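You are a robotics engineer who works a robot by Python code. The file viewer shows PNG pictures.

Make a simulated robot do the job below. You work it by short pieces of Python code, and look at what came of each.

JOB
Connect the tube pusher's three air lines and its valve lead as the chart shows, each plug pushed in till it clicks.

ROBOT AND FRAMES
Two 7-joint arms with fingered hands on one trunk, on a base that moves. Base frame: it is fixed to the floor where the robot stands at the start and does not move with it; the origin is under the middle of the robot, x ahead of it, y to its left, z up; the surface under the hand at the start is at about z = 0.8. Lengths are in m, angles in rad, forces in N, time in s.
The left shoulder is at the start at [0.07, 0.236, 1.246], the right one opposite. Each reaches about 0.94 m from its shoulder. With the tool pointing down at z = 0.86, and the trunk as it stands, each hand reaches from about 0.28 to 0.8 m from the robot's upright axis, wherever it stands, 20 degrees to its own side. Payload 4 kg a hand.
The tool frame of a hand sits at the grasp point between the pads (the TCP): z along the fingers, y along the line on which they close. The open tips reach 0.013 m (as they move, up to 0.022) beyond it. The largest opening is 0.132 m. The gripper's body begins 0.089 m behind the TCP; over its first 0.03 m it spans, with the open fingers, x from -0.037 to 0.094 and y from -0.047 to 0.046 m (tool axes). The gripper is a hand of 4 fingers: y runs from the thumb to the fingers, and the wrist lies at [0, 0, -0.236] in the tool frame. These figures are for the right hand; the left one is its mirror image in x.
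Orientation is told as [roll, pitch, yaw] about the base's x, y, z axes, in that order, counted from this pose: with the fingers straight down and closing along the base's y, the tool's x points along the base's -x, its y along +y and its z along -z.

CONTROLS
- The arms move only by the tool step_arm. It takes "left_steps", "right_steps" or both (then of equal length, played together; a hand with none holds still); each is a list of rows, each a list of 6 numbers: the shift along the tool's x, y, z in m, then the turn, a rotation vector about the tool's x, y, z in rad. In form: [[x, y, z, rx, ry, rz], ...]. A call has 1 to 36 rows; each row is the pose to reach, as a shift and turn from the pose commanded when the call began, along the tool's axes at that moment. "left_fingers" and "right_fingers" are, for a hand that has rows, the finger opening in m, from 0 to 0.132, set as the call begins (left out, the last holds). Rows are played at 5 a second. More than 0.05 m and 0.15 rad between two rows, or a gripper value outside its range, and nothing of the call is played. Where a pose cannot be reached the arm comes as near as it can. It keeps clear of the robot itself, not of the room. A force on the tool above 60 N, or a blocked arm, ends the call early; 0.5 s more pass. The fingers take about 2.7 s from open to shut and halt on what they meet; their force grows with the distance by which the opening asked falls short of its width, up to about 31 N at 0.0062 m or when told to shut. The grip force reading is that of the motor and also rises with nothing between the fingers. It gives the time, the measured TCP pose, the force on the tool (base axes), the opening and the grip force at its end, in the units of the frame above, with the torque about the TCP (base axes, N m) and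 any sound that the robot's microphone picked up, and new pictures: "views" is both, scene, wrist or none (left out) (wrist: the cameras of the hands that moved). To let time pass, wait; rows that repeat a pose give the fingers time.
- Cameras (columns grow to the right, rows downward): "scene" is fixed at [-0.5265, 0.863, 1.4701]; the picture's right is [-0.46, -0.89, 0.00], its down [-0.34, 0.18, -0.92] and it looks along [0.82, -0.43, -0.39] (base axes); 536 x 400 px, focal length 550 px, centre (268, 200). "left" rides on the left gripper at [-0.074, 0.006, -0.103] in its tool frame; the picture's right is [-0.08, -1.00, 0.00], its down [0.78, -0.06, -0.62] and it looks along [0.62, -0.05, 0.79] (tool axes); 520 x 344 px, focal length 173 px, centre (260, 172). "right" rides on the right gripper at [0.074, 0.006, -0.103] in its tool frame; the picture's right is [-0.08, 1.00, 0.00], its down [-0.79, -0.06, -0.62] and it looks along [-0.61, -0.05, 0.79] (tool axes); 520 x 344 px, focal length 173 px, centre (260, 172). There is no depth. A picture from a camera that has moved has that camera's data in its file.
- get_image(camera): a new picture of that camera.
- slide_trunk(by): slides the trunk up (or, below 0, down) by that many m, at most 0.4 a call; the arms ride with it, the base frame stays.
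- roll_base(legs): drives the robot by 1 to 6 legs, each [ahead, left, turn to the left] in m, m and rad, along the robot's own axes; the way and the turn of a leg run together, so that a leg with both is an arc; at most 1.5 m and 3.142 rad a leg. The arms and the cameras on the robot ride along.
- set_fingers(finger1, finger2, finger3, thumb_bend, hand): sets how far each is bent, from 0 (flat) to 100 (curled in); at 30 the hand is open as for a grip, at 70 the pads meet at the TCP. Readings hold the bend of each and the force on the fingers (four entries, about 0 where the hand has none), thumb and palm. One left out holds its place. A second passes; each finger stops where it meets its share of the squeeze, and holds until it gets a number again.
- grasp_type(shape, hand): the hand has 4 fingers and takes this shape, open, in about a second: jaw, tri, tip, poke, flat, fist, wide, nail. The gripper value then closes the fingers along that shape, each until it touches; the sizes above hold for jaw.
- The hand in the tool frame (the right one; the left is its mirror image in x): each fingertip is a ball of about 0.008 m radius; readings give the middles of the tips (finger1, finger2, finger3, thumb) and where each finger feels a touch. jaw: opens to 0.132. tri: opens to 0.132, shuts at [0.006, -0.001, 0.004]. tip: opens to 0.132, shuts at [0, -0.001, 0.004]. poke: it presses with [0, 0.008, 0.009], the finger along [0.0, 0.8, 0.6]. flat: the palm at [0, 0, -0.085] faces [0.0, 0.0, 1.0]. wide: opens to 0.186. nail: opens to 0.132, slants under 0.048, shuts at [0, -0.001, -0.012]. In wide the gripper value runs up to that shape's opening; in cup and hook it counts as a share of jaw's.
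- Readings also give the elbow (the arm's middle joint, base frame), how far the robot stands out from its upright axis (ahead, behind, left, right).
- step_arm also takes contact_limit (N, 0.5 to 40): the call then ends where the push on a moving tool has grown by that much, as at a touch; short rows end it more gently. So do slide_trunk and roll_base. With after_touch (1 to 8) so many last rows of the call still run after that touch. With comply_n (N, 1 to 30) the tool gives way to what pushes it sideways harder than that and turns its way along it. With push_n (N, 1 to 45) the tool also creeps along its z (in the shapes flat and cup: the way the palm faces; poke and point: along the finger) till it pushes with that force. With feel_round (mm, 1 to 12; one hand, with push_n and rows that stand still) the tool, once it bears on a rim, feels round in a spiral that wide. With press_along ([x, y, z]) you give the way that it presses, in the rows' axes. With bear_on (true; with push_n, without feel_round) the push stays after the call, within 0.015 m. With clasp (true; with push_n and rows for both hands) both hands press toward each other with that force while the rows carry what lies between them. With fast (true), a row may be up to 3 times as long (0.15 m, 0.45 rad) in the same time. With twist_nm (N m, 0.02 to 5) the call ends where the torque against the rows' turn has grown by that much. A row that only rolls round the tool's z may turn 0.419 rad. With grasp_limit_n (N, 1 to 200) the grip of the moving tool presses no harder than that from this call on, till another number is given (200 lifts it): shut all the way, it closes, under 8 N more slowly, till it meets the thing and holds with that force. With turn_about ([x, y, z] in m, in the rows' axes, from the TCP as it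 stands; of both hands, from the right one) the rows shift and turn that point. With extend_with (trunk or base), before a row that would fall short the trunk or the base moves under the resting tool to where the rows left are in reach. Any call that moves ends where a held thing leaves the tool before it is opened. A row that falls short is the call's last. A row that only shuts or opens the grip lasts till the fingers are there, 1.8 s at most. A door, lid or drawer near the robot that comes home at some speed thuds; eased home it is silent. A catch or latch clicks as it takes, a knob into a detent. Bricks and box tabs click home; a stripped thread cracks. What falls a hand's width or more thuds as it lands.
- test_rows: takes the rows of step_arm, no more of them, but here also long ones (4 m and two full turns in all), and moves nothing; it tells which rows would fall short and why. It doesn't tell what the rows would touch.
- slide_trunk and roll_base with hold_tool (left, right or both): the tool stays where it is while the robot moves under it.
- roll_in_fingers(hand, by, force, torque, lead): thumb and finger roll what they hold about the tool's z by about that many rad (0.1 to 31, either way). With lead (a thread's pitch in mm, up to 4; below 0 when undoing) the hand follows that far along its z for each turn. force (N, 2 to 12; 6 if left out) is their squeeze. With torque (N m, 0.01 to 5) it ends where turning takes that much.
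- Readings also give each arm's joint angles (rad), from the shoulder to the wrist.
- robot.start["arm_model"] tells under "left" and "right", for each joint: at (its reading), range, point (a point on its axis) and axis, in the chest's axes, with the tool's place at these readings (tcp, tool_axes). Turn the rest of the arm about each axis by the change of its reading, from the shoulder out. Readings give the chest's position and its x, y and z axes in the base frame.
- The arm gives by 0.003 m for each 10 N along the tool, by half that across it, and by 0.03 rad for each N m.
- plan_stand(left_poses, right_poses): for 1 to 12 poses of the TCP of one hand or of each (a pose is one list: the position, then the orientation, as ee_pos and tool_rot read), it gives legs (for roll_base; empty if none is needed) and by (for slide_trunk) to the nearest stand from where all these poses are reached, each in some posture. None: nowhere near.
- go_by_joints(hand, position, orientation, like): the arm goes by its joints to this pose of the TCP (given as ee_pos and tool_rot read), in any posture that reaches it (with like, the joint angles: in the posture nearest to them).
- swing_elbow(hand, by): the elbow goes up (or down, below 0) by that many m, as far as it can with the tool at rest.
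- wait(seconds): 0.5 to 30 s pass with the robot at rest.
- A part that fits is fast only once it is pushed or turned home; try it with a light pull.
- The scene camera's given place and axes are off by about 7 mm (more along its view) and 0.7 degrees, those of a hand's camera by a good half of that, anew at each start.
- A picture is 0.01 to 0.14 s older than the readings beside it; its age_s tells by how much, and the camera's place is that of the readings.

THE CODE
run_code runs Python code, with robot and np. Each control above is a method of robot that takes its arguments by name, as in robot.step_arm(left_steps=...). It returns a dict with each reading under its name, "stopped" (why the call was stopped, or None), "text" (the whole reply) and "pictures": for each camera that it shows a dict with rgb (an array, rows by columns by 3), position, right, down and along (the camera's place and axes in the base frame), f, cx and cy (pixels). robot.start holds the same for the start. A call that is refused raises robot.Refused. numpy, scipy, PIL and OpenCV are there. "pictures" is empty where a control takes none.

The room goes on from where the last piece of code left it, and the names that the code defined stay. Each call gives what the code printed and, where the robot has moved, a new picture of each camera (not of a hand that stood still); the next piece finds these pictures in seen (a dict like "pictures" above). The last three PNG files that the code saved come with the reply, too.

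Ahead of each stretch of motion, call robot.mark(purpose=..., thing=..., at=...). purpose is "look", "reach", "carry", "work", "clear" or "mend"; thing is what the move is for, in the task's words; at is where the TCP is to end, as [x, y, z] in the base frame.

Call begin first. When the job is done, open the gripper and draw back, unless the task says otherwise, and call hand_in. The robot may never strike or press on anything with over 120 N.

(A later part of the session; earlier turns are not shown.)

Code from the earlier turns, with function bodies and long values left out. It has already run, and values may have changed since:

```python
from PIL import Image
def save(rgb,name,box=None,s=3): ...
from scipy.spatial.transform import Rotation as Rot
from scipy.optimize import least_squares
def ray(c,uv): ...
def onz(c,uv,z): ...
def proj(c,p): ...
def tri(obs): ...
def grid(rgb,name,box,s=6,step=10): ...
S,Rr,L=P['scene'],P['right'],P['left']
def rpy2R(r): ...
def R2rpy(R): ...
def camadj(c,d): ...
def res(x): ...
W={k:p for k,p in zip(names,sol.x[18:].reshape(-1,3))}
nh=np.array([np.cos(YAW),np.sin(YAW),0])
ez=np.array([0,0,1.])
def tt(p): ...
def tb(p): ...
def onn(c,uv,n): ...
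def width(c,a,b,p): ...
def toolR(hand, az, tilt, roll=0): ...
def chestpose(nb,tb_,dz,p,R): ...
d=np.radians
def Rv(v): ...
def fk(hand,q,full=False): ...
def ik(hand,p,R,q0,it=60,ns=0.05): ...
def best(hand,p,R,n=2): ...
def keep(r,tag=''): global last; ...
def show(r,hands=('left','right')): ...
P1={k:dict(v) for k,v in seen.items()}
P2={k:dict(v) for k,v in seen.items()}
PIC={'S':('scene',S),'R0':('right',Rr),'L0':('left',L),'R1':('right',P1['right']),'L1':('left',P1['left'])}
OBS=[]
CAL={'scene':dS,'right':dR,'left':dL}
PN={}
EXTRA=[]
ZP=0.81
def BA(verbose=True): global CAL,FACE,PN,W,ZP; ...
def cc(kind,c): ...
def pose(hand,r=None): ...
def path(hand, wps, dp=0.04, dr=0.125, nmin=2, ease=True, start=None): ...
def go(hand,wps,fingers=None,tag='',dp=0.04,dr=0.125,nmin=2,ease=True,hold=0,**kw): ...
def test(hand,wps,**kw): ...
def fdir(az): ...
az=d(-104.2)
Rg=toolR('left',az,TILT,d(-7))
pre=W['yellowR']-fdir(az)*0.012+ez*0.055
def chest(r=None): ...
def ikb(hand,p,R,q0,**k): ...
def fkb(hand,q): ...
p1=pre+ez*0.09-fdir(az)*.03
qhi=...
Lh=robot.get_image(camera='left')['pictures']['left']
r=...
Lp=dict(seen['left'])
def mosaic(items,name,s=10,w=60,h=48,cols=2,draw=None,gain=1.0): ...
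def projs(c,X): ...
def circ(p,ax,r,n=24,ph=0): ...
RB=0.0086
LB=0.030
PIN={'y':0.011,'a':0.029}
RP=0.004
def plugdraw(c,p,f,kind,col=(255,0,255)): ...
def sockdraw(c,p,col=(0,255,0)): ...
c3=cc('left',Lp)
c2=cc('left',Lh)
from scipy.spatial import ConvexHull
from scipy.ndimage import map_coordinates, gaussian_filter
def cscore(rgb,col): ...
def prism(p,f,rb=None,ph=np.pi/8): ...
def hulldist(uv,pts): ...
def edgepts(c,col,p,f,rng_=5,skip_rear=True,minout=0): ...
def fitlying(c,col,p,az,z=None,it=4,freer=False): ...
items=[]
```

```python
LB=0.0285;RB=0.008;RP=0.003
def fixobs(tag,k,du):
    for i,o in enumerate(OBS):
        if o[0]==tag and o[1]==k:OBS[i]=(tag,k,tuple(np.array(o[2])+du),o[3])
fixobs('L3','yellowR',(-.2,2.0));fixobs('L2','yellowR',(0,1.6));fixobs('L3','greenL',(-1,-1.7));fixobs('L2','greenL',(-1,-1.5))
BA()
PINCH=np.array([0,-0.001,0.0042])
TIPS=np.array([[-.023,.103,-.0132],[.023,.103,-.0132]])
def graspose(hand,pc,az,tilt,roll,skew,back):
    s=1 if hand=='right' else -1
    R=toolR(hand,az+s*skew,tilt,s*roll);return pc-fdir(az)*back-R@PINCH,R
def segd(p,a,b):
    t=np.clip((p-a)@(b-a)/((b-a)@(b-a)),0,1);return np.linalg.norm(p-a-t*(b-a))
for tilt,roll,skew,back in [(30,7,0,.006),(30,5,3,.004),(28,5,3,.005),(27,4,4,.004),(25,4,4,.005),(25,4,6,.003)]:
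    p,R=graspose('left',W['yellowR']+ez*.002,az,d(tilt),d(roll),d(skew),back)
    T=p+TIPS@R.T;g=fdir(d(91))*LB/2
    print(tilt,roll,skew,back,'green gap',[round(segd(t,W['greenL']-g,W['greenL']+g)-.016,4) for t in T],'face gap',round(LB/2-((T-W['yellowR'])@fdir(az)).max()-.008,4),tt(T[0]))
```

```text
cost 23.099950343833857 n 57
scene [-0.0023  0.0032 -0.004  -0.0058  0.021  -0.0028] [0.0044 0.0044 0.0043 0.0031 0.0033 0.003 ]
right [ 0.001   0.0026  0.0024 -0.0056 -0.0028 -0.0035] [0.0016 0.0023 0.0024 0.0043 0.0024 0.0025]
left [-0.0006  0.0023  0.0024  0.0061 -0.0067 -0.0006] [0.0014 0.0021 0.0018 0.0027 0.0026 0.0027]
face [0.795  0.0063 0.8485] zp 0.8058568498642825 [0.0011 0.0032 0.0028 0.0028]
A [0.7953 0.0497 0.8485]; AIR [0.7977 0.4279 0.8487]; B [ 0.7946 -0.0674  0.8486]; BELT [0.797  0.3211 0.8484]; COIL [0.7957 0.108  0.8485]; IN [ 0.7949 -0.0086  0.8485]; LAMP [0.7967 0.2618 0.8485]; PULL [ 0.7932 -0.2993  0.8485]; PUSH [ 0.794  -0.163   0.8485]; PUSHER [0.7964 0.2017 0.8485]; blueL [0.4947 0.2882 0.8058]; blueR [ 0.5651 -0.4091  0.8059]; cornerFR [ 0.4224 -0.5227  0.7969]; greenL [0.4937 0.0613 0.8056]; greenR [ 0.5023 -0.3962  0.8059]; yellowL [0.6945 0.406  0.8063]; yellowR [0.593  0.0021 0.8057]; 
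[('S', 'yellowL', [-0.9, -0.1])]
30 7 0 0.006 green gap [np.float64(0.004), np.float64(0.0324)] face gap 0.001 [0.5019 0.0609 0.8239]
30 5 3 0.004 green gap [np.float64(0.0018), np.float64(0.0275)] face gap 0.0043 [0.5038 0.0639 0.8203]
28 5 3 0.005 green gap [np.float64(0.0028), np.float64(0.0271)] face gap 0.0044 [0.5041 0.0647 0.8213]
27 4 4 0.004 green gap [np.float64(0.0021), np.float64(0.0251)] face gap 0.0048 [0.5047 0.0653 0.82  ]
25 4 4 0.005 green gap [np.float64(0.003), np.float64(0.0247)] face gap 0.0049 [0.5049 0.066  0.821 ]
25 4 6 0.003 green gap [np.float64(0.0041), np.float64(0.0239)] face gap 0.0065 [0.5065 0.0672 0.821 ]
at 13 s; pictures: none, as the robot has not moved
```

```python
TILT=d(26);ROLL=d(4);SKEW=d(4.5);BACK=0.004
azp=d(-104.2)
PINCH=np.array([0,-0.002,0.0042])
pg,Rg=graspose('left',W['yellowR']+ez*.001,azp,TILT,ROLL,SKEW,BACK)
r=go('left',[(pg+ez*0.008,Rg)],fingers=0.029,tag='near yR',dp=0.014,hold=1);print(r['left_fingertips'])
c=robot.get_image(camera='left')['pictures']['left'];c4=cc('left',c)
p,R=pose('left');print(tt(p+R@PINCH))
mosaic([(c,(268,150),plugdraw(c4,W['yellowR'],fdir(azp),'y')+[(projs(c4,circ(p+R@np.array(t),c4['along'],.008)),(0,255,0)) for t in np.array(r['left_fingertips'])[[1,3]]])],'a.png',10,130,100,1,gain=1.4)
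```

```text
7 rows
t 15.2 stopped None base [0.1182, 0.0436, 0.337] chest [0.1183, 0.0444, 1.3961]
left tcp [0.5953 0.0104 0.8186] rot [0.079, 0.448, 1.623] F [ 0.3426 -0.2294  2.4   ] M [ 0.0376 -0.0135 -0.01  ] open 0.0296 grip 0.0 q [1.213, 0.319, -1.977, 1.269, -0.759, 0.22, -0.902]
  extra left_touch [None, None, None, [-0.0061, -0.0273, 0.0142]]
  extra left joints allow a turn about the tool's z of [2.443, -4.538]
  > left joints allow a turn about the tool's z of: [2.443, -4.538]
[[-0.0233, 0.1031, -0.012], [-0.0009, 0.0229, 0.005], [0.0231, 0.1033, -0.0118], [0.0002, -0.0227, 0.0027]]
[0.5963 0.0081 0.8147]
tile 0 origin 203 100 at 0 0 scale 10
at 15 s; pictures: scene, left, a.png
```

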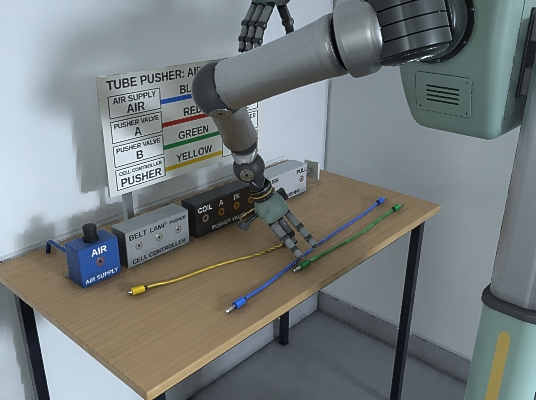

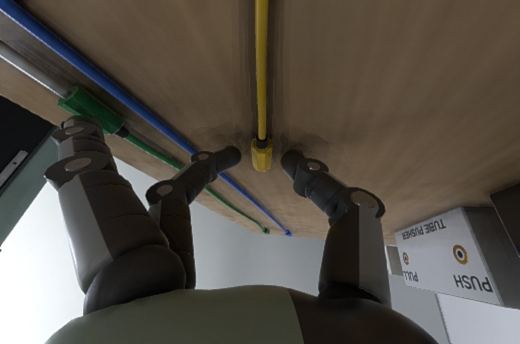

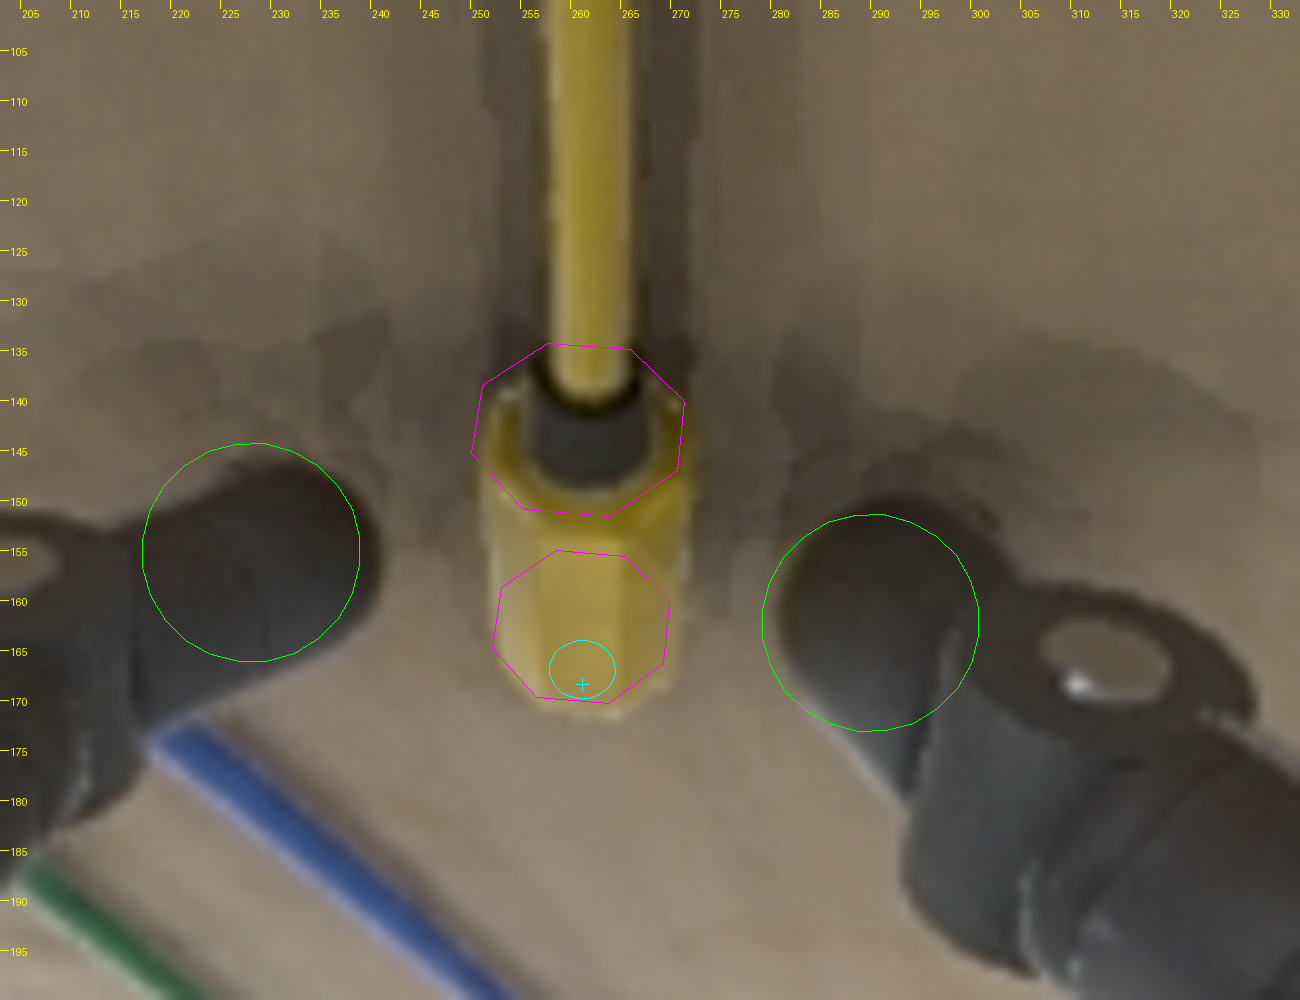

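```python
PIC['L4']=('left',c)
tp=p+R@np.array(r['left_touch'][3]);print('touch',tt(tp),r['left_finger forces'],r['left_bend'])
ims=[robot.get_image(camera='left')['pictures']['left']['rgb'].astype(float) for i in range(6)]
avg=dict(c,rgb=np.mean(ims,0).astype(np.uint8))
mosaic([(avg,(272,165),[(projs(c4,tp),(255,0,0))])],'a.png',8,190,100,1,gain=2.2)
mosaic([(P1['scene'],(185,155)),(S,(265,145)),(P2['scene'],(185,85)),(P2['scene'],(110,95))],'b.png',16,40,40,2,gain=1.6)
mosaic([(avg,(90,135)),(Lh,(360,165)),(Lh,(160,155)),(Rr,(152,165))],'c.png',10,70,60,2,gain=2.2)
```

```text
touch [0.6198 0.0014 0.8013] [0.0, 0.0, 0.0, 0.0, 1.1, 0.1] [1.0, 61.0, 1.0, 61.0]
tile 0 origin 177 115 at 0 0 scale 8
tile 0 origin 165 135 at 0 0 scale 16
tile 1 origin 245 125 at 640 0 scale 16
tile 2 origin 165 65 at 0 640 scale 16
tile 3 origin 90 75 at 640 640 scale 16
tile 0 origin 55 105 at 0 0 scale 10
tile 1 origin 325 135 at 700 0 scale 10
tile 2 origin 125 125 at 0 600 scale 10
tile 3 origin 117 135 at 700 600 scale 10
at 15 s; pictures: a.png, b.png, c.png
```

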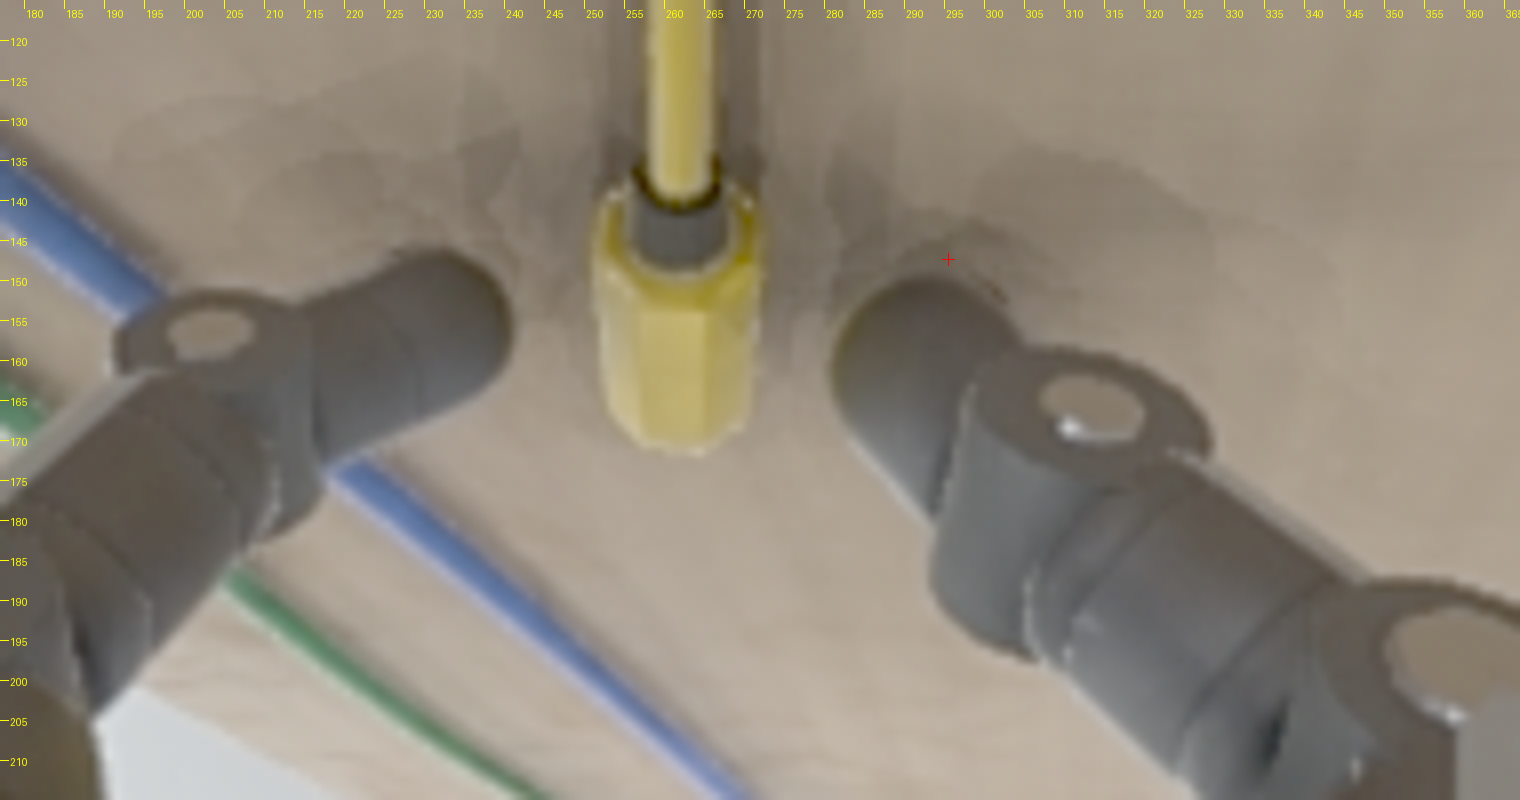

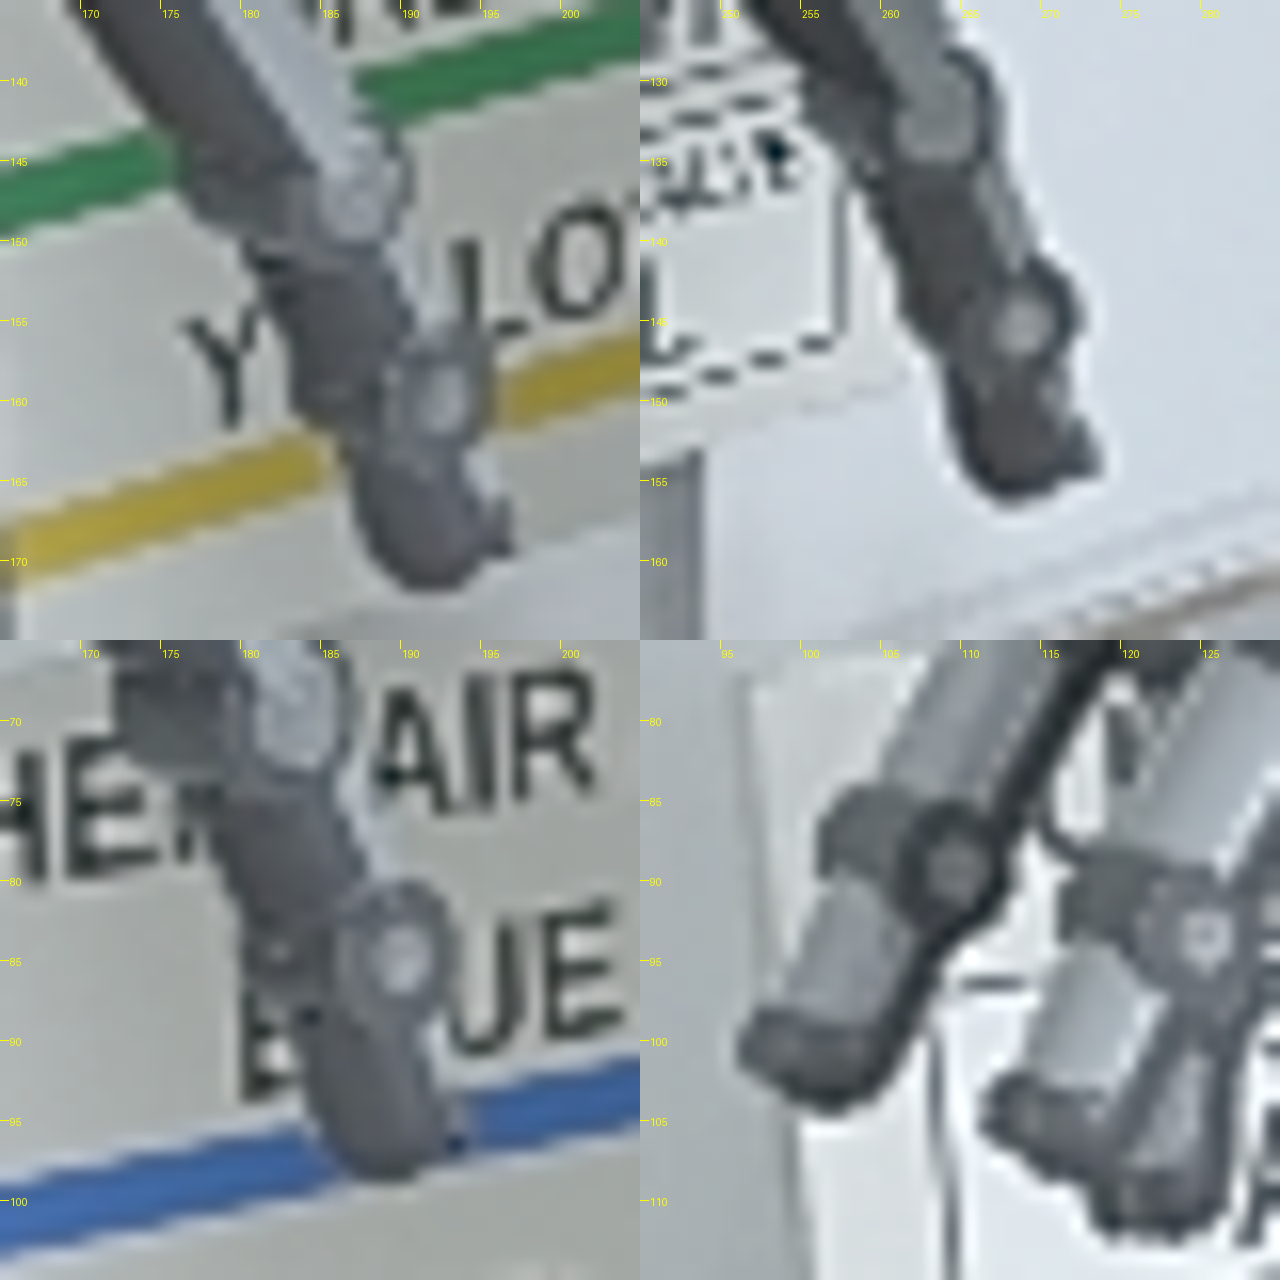

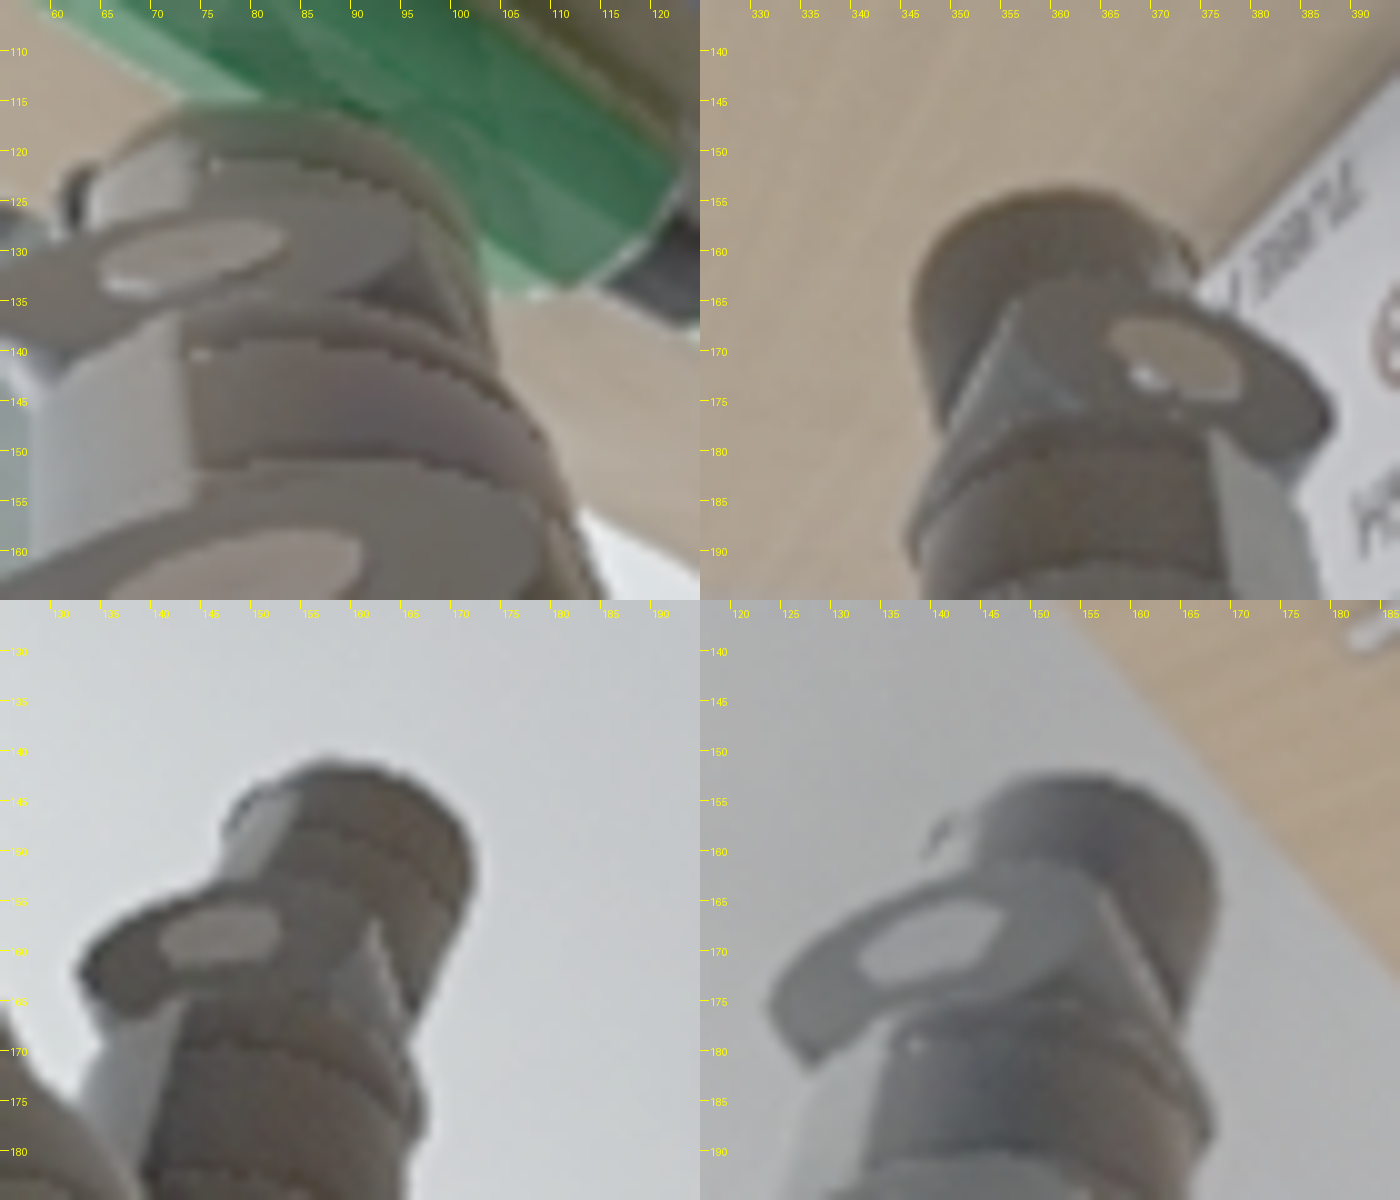

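```python
p,R=pose('left');piv=p+R@np.array([0,-0.019,0.004])
dRm=Rot.from_rotvec(fdir(azp)*d(3)).as_matrix()
robot.mark(purpose='reach',thing='yellow valve lead, right plug',at=[float(x) for x in p])
r=go('left',[(piv+dRm@(p-piv),dRm@R)],fingers=0.0,tag='grip yR',nmin=2,ease=False,hold=4)
print(r['left_fingertips'],r['left_finger forces'],r['left_bend'])
def snap(hand,n=4):
    cs=[robot.get_image(camera=hand)['pictures'][hand] for i in range(n)]
    return dict(cs[-1],rgb=np.mean([c['rgb'] for c in cs],0).round().astype(np.uint8))
c5=snap('left');k5=cc('left',c5);rg=last
mosaic([(c5,(264,160))],'a.png',12,110,80,1,gain=1.6)
```

```text
6 rows
t 16.8 stopped None base [0.1182, 0.0436, 0.337] chest [0.1175, 0.0446, 1.3958]
left tcp [0.5947 0.009  0.8199] rot [0.024, 0.457, 1.597] F [-0.1956 -0.2485  6.6   ] M [ 0.0478  0.0147 -0.04  ] open 0.0099 grip 27.5 q [1.21, 0.354, -1.972, 1.328, -0.719, 0.164, -0.913]
  extra left_mean force [-0.15, 0.19, 2.36]
  extra left_touch [None, [-0.0022, 0.0049, 0.011], None, [-0.0002, -0.007, 0.0084]]
  extra right_mean force [-0.28, 0.18, 0.18]
  extra left joints allow a turn about the tool's z of [2.443, -4.538]
  > left joints allow a turn about the tool's z of: [2.443, -4.538]
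[[-0.023, 0.0938, -0.0046], [-0.0002, 0.0078, 0.0027], [0.0235, 0.0948, -0.0051], [0.0004, -0.009, -0.0002]] [0.0, 20.5, 0.0, 0.0, 20.1, 0.1] [10.0, 71.0, 10.0, 68.0]
tile 0 origin 209 120 at 0 0 scale 12
at 17 s; pictures: scene, left, a.png
```

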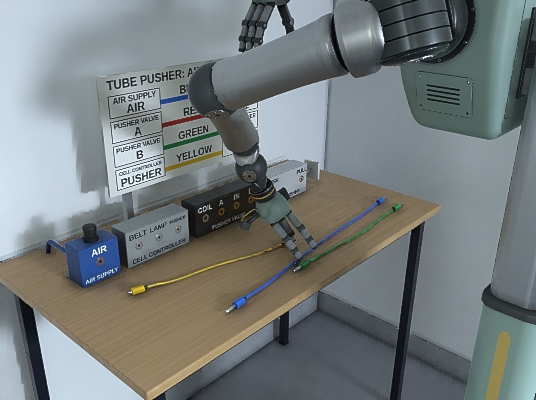

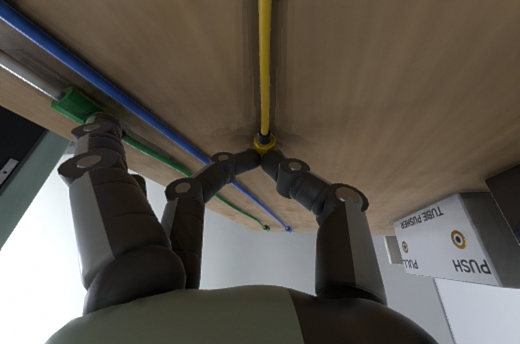

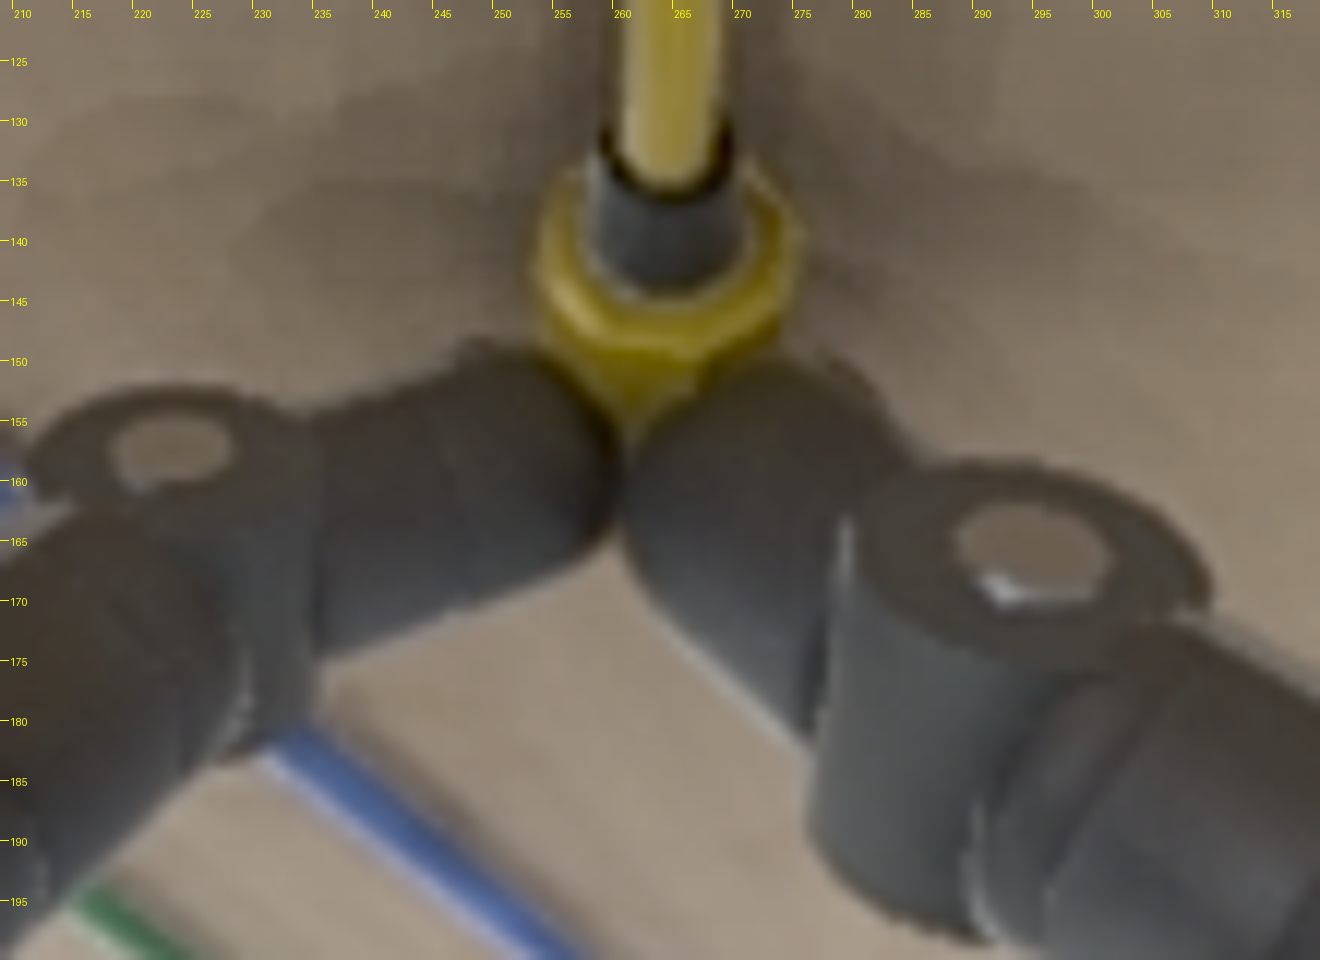

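```python
p,R=pose('left')
robot.mark(purpose='mend',thing='yellow valve lead, right plug',at=[float(x) for x in p+ez*0.035])
r=go('left',[(p+ez*0.035,toolR('left',azp,d(20),d(-2)))],fingers=0.04,tag='up',dp=0.015)
r=keep(robot.grasp_type(shape='nail',hand='left'),'nail');print(r['left_fingertips'],r['left_bend'],r['left_opening'])
c6=snap('left')
r=keep(robot.step_arm(left_steps=[[0]*6],left_fingers=0.027),'narrow');show(r,('left',));print(r['left_fingertips'],r['left_bend'],r['left_opening'])
c7=snap('left');k7=cc('left',c7);p,R=pose('left')
mosaic([(c7,(268,160),plugdraw(k7,W['yellowR'],fdir(azp),'y')+[(projs(k7,circ(p+R@np.array(t),k7['along'],.008)),(0,255,0)) for t in np.array(r['left_fingertips'])[[1,3]]])],'a.png',8,190,130,1,gain=1.9)
```

```text
5 rows
t 18.2 stopped None base [0.1182, 0.0436, 0.337] chest [0.1187, 0.0431, 1.3973]
left tcp [0.594  0.0096 0.8509] rot [0.033, 0.341, 1.681] F [-0.1426 -0.6926  0.2   ] M [ 0.0034  0.0094 -0.02  ] open 0.0408 grip 0.1 q [1.276, 0.358, -1.941, 1.459, -0.831, 0.023, -0.733]
  extra left joints allow a turn about the tool's z of [2.618, -4.189]
  > left joints allow a turn about the tool's z of: [2.618, -4.189]
[[-0.0231, 0.1017, -0.0116], [0.0003, 0.0733, 0.0057], [0.0228, 0.1038, -0.0133], [0.0002, -0.0733, 0.0051]] [2.0, 30.0, 0.0, 31.0] 0.1321
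t 21.8 stopped None base [0.1182, 0.0436, 0.337] chest [0.1186, 0.0431, 1.3973]
left tcp [0.594  0.0096 0.8507] rot [0.033, 0.341, 1.681] F [0.3838 0.1809 0.    ] M [ 0.0188 -0.0068  0.01  ] open 0.0259 grip 0.1 q [1.276, 0.358, -1.941, 1.459, -0.831, 0.024, -0.733]
  extra left_mean force [0.15, -0.04, 0.09]
  extra right_mean force [0.1, -0.09, -0.05]
  extra left joints allow a turn about the tool's z of [2.618, -4.189]
[[-0.0231, 0.1017, -0.0116], [0.0005, 0.0188, -0.012], [0.0223, 0.0994, -0.0103], [0.0005, -0.023, -0.0129]] [2.0, 70.0, 3.0, 51.0] 0.0259
tile 0 origin 173 95 at 0 0 scale 8
at 22 s; pictures: scene, left, a.png
```

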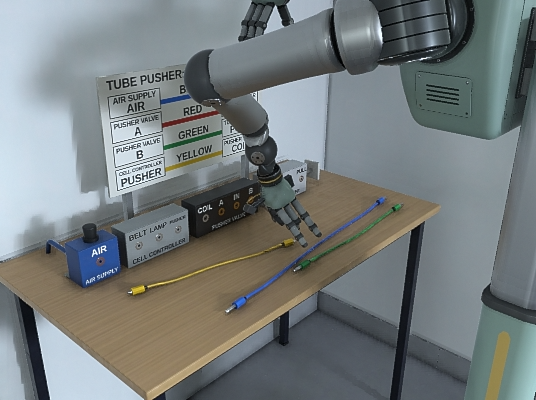

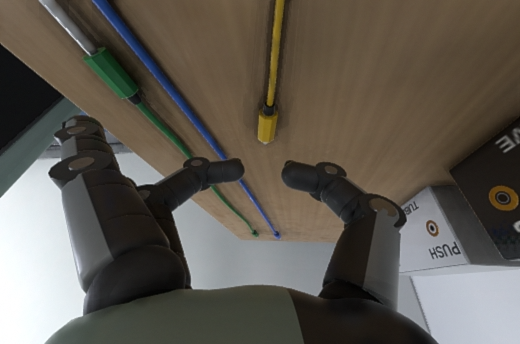

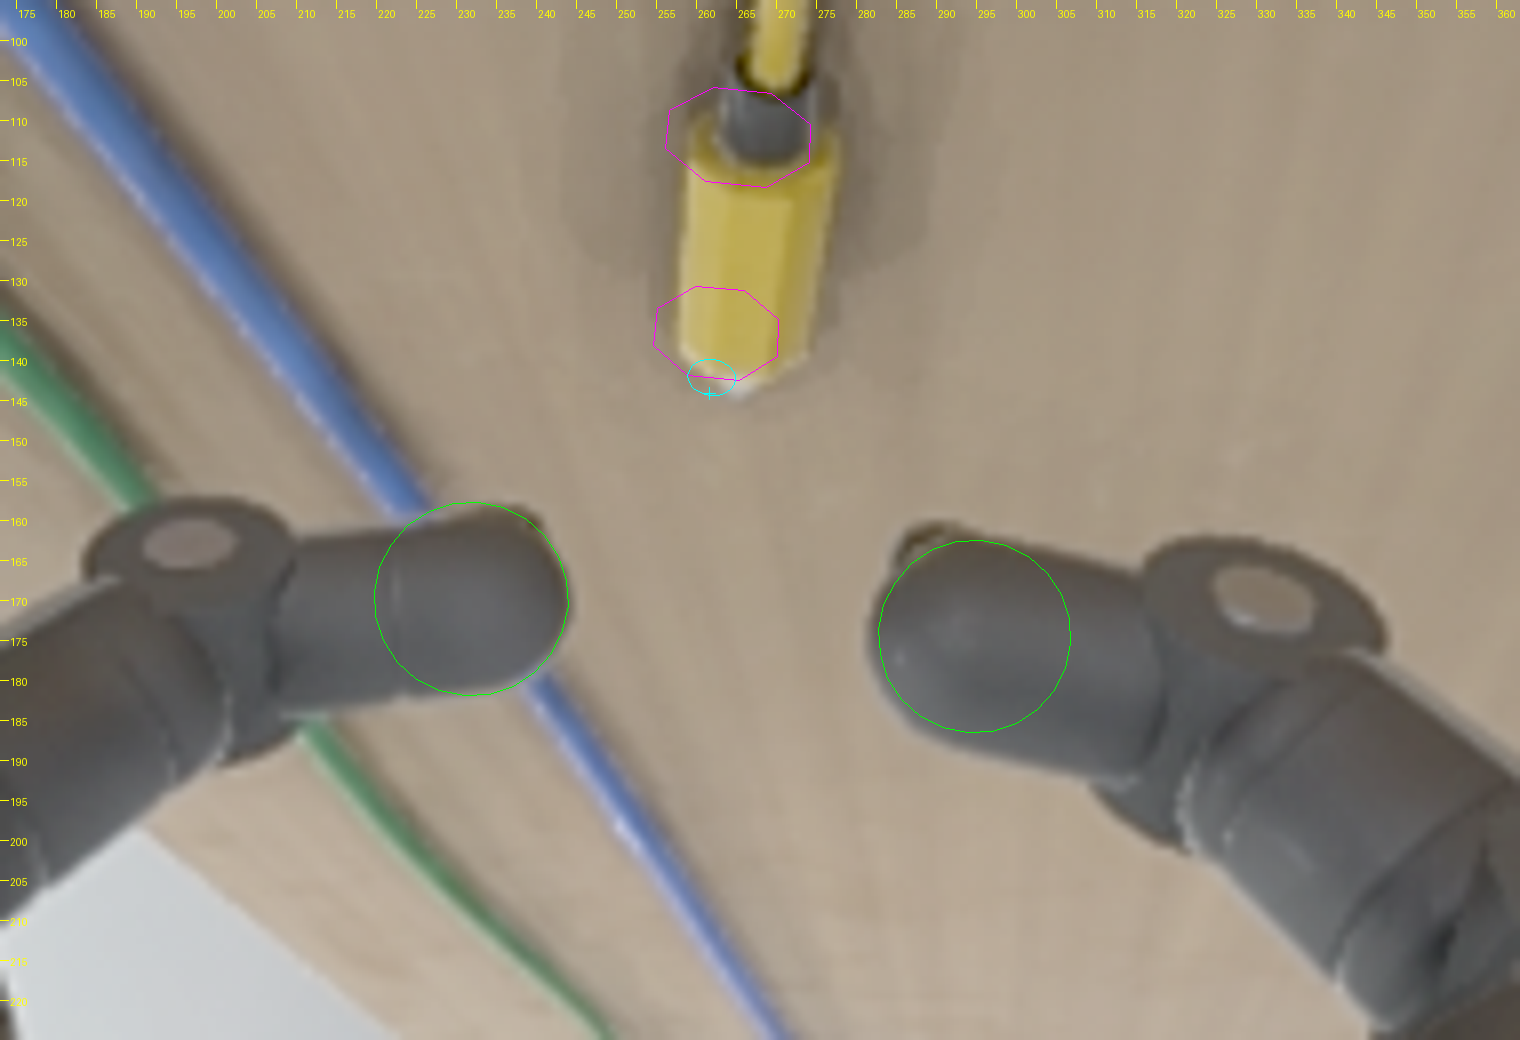

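```python
PIC['L7']=('left',c7)
TILT=d(12);RIN=d(38)
q=np.array(last['right_joint angles'])
for name,p,R in [('hi',W['yellowR']+ez*.12,toolR('right',azp,TILT)),('grasp',W['yellowR'],toolR('right',azp,TILT)),('coil',W['COIL']-nh*.02,toolR('right',0,TILT,RIN)),('A',W['A']-nh*.02,toolR('right',0,TILT,RIN)),('bR',W['blueR'],toolR('right',d(-85),TILT)),('IN',W['IN']-nh*.02,toolR('right',0,TILT,RIN)),('gL',W['greenL'],toolR('right',d(91),TILT)),('PULL',W['PULL']-nh*.02,toolR('right',0,TILT,RIN))]:
    q,e,a=ikb('right',p,R,q,it=100);print(name,np.round(q,2),round(e,4),round(a,3),'elbow',tt(fkb('right',q)[2][3]))
q=np.array(last['left_joint angles'])
for name,p,R in [('coil',W['COIL']-nh*.02,toolR('left',0,TILT,-RIN)),('yL',W['yellowL'],toolR('left',d(70),TILT)),('pusher',W['PUSHER']-nh*.02,toolR('left',0,TILT,-RIN)),('bL',W['blueL'],toolR('left',d(95),TILT)),('air',W['AIR']-nh*.02,toolR('left',0,TILT,-RIN))]:
    q,e,a=ikb('left',p,R,q,it=100);print(name,np.round(q,2),round(e,4),round(a,3),'elbow',tt(fkb('left',q)[2][3]))
test('right',[(W['yellowR']+ez*.12,toolR('right',azp,TILT)),(W['yellowR'],toolR('right',azp,TILT))])
mosaic([(cc_,proj(k,W[n]),sockdraw(k,W[n])) for cc_,k,n in [(c7,k7,'B'),(c7,k7,'PUSH'),(PIC['L4'][1],c4,'PUSH'),(PIC['L4'][1],c4,'PULL')]]+[(c7,proj(k7,W['cornerFR'])),(c7,proj(k7,W['blueR']))],'b.png',12,40,40,3,gain=1.3)
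```

```text
hi [ 1.38 -0.06 -1.86  1.25 -1.45 -0.1   2.98] 0.0056 0.173 elbow [ 0.527  -0.188   1.3234]
grasp [ 1.   -0.13 -1.59  0.79 -1.4  -0.52  2.76] 0.0 0.0 elbow [ 0.4769 -0.1626  1.2141]
coil [ 1.09 -0.   -1.77  0.65 -0.49  0.24  0.76] 0.0 0.0 elbow [ 0.4956 -0.2087  1.2322]
A [ 1.07  0.16 -1.68  0.8  -0.54  0.2   0.67] 0.0 0.0 elbow [ 0.4937 -0.2659  1.2287]
bR [ 1.08  0.93 -1.79  1.52 -1.04 -0.45  2.05] 0.0 0.0 elbow [ 0.3894 -0.4986  1.281 ]
IN [ 1.08  0.3  -1.68  0.89 -0.54  0.24  0.64] 0.0 0.0 elbow [ 0.4884 -0.3119  1.2332]
gL [ 1.03  0.18 -1.84  1.52 -0.95 -0.44 -0.38] 0.0 0.0 elbow [ 0.4837 -0.2707  1.2127]
PULL [ 1.12  0.6  -1.85  0.66 -0.53  0.75  0.42] 0.0 0.0 elbow [ 0.4576 -0.4123  1.2583]
coil [ 1.04  0.5  -1.58  0.94 -0.62  0.31  0.49] 0.0 0.0 elbow [0.4712 0.3698 1.2356]
yL [ 1.11  0.69 -1.72  1.04 -1.01 -0.29  1.58] 0.0 0.0 elbow [0.4506 0.43   1.2665]
pusher [ 1.09  0.6  -1.71  0.87 -0.56  0.5   0.48] 0.0 0.0 elbow [0.4631 0.4025 1.2539]
bL [ 1.07  0.78 -1.87  1.77 -1.18 -0.57  2.66] 0.0 0.0 elbow [0.4261 0.4555 1.2616]
air [ 1.07  0.64 -2.17  0.35 -0.01  1.12  0.8 ] 0.0234 0.019 elbow [0.4448 0.418  1.2404]
19 right hand would fall short: row 10, 11, 12, 13, 14, 15, 16, 17, 18, 19 (row 10: the arm would meet the other arm; short by 0.026 m and 0.122 rad; the last pose is in reach with the trunk moved by -0.35 m; with extend_with the robot looks for a place from which the rows are in reach)
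right fingertips at the last pose, as now bent (base frame): [[0.629, 0.231, 0.797], [0.631, 0.208, 0.801], [0.634, 0.186, 0.806], [0.483, 0.194, 0.802]]
tile 0 origin 481 178 at 0 0 scale 12
tile 1 origin 411 208 at 480 0 scale 12
tile 2 origin 438 233 at 960 0 scale 12
tile 3 origin 385 237 at 0 480 scale 12
tile 4 origin 221 219 at 480 480 scale 12
tile 5 origin 257 215 at 960 480 scale 12
at 22 s; pictures: scene, b.png
```

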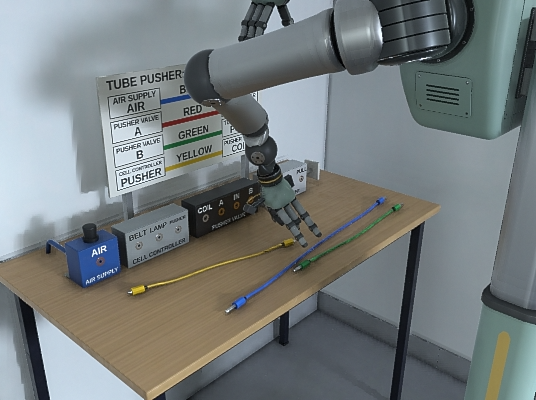

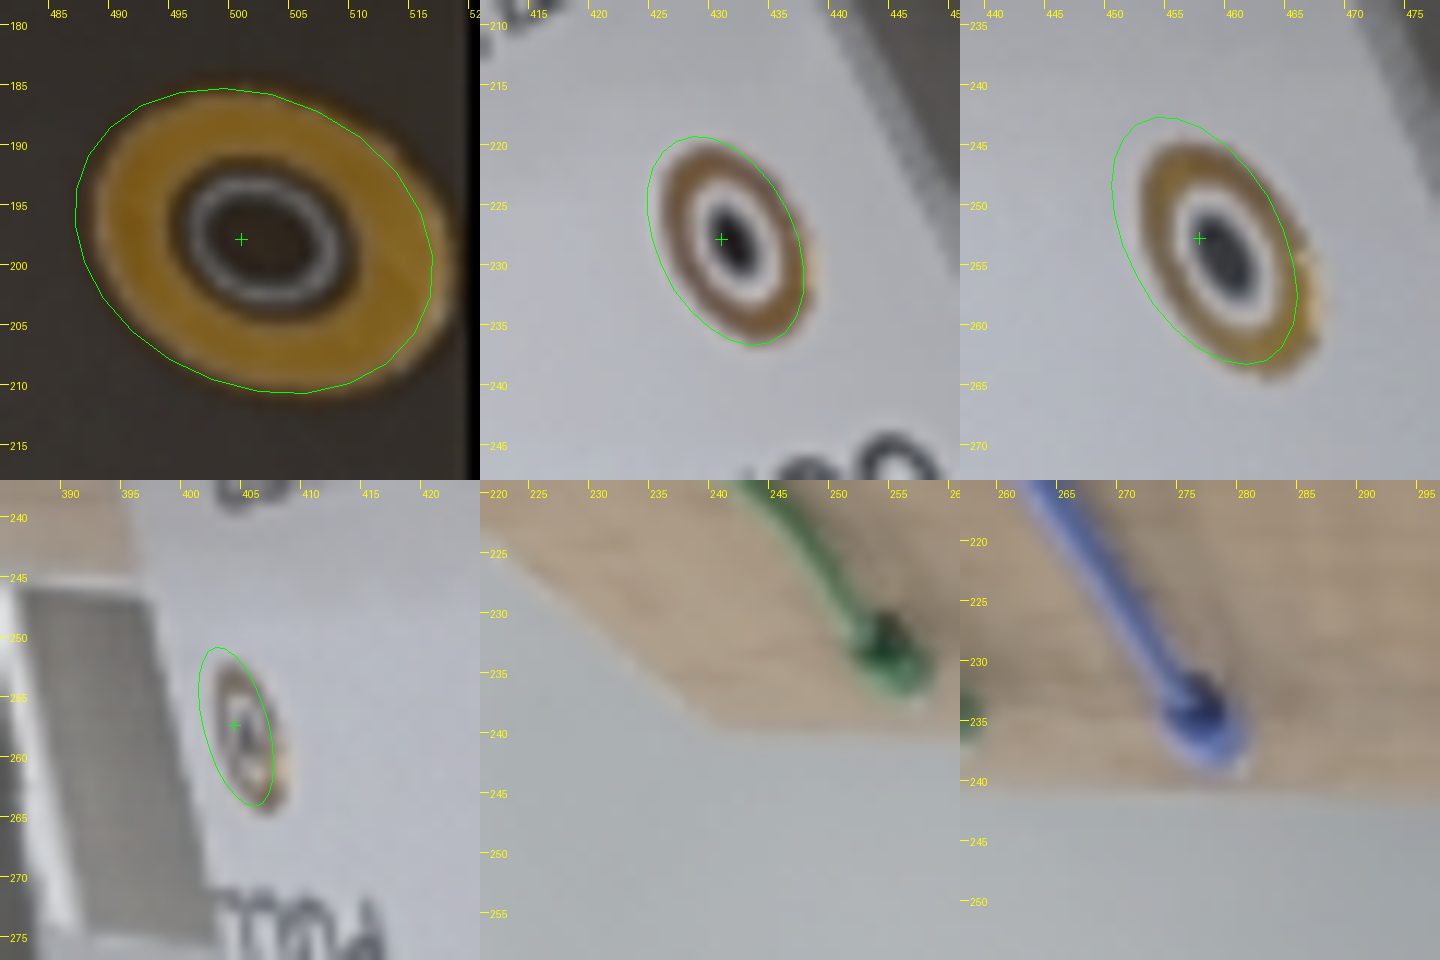

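```python
for tag,k,uv in [('L7','B',(502.8,198)),('L7','PUSH',(432,228)),('L7','cornerFR',(240.5,240)),('L7','blueR',(277.5,235.5)),('L4','PUSH',(460,254.3)),('L4','PULL',(405.7,258.3)),('L4','yellowR',(261.3,155.3))]:OBS.append((tag,k,uv,.4))
EXTRA.append(lambda X,nf,sl,zs,zp,cal:(zp-0.0074-0.8005)/0.002)
BA()
k7=camadj(c7,CAL['left']+PN['L7']);k4=camadj(PIC['L4'][1],CAL['left']+PN['L4'])
pY,aY,pts=fitlying(k7,'yellow',np.r_[W['yellowR'][:2]+nh[:2]*.002,ZP],azp);pY=pY+fdir(aY)*0.002
g=fdir(d(91))
blue=[tt(onz(k7,uv,ZP-0.004)) for uv in [(178.5,100),(200,126.5),(224,158),(130,43)]];print(blue)
mosaic([(c7,proj(k7,pY),plugdraw(k7,pY,fdir(aY),'y')),(c7,proj(k7,W['greenL']),plugdraw(k7,W['greenL'],g,'a')),(PIC['L4'][1],proj(k4,W['yellowR']),plugdraw(k4,W['yellowR'],fdir(azp),'y')),(PIC['L4'][1],proj(k4,W['greenL']),plugdraw(k4,W['greenL'],g,'a'))],'a.png',9,80,70,gain=1.3)
```

```text
cost 27.11430147258673 n 64
scene [-0.0022  0.0023 -0.0012 -0.0054  0.0207 -0.0029] [0.0043 0.0042 0.0041 0.0031 0.0032 0.0029]
right [ 0.002   0.003   0.0018 -0.0059 -0.0022 -0.0039] [0.0013 0.0021 0.0018 0.0042 0.0022 0.0025]
left [-0.0013  0.0033  0.0019  0.0065 -0.0056  0.0002] [0.001  0.0013 0.0012 0.002  0.0024 0.0025]
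face [0.7944 0.0057 0.8506] zp 0.8079971510817641 [0.0009 0.003  0.0015 0.0015]
A [0.7947 0.0506 0.8505]; AIR [0.7969 0.4277 0.8507]; B [ 0.794  -0.0662  0.8506]; BELT [0.7963 0.3212 0.8504]; COIL [0.7951 0.1087 0.8506]; IN [ 0.7943 -0.0077  0.8505]; LAMP [0.796  0.2621 0.8506]; PULL [ 0.7929 -0.2973  0.8505]; PUSH [ 0.7935 -0.1614  0.8506]; PUSHER [0.7957 0.2021 0.8506]; blueL [0.4949 0.2883 0.8079]; blueR [ 0.5655 -0.407   0.808 ]; cornerFR [ 0.4232 -0.52    0.7994]; greenL [0.4941 0.0618 0.8076]; greenR [ 0.5028 -0.3943  0.8081]; yellowL [0.6942 0.4058 0.8084]; yellowR [0.593  0.003  0.8081]; 
[('S', 'yellowL', [-1.0, -0.1])]
fit [0.5957 0.0043 0.808 ] az -104.2 r 0.008 rms 0.32 69
[array([0.527 , 0.0348, 0.804 ]), array([0.5315, 0.0056, 0.804 ]), array([ 0.5372, -0.0442,  0.804 ]), array([0.5193, 0.0763, 0.804 ])]
tile 0 origin 227 91 at 0 0 scale 9
tile 1 origin 74 40 at 720 0 scale 9
tile 2 origin 221 120 at 0 630 scale 9
tile 3 origin 54 79 at 720 630 scale 9
at 22 s; pictures: a.png
```

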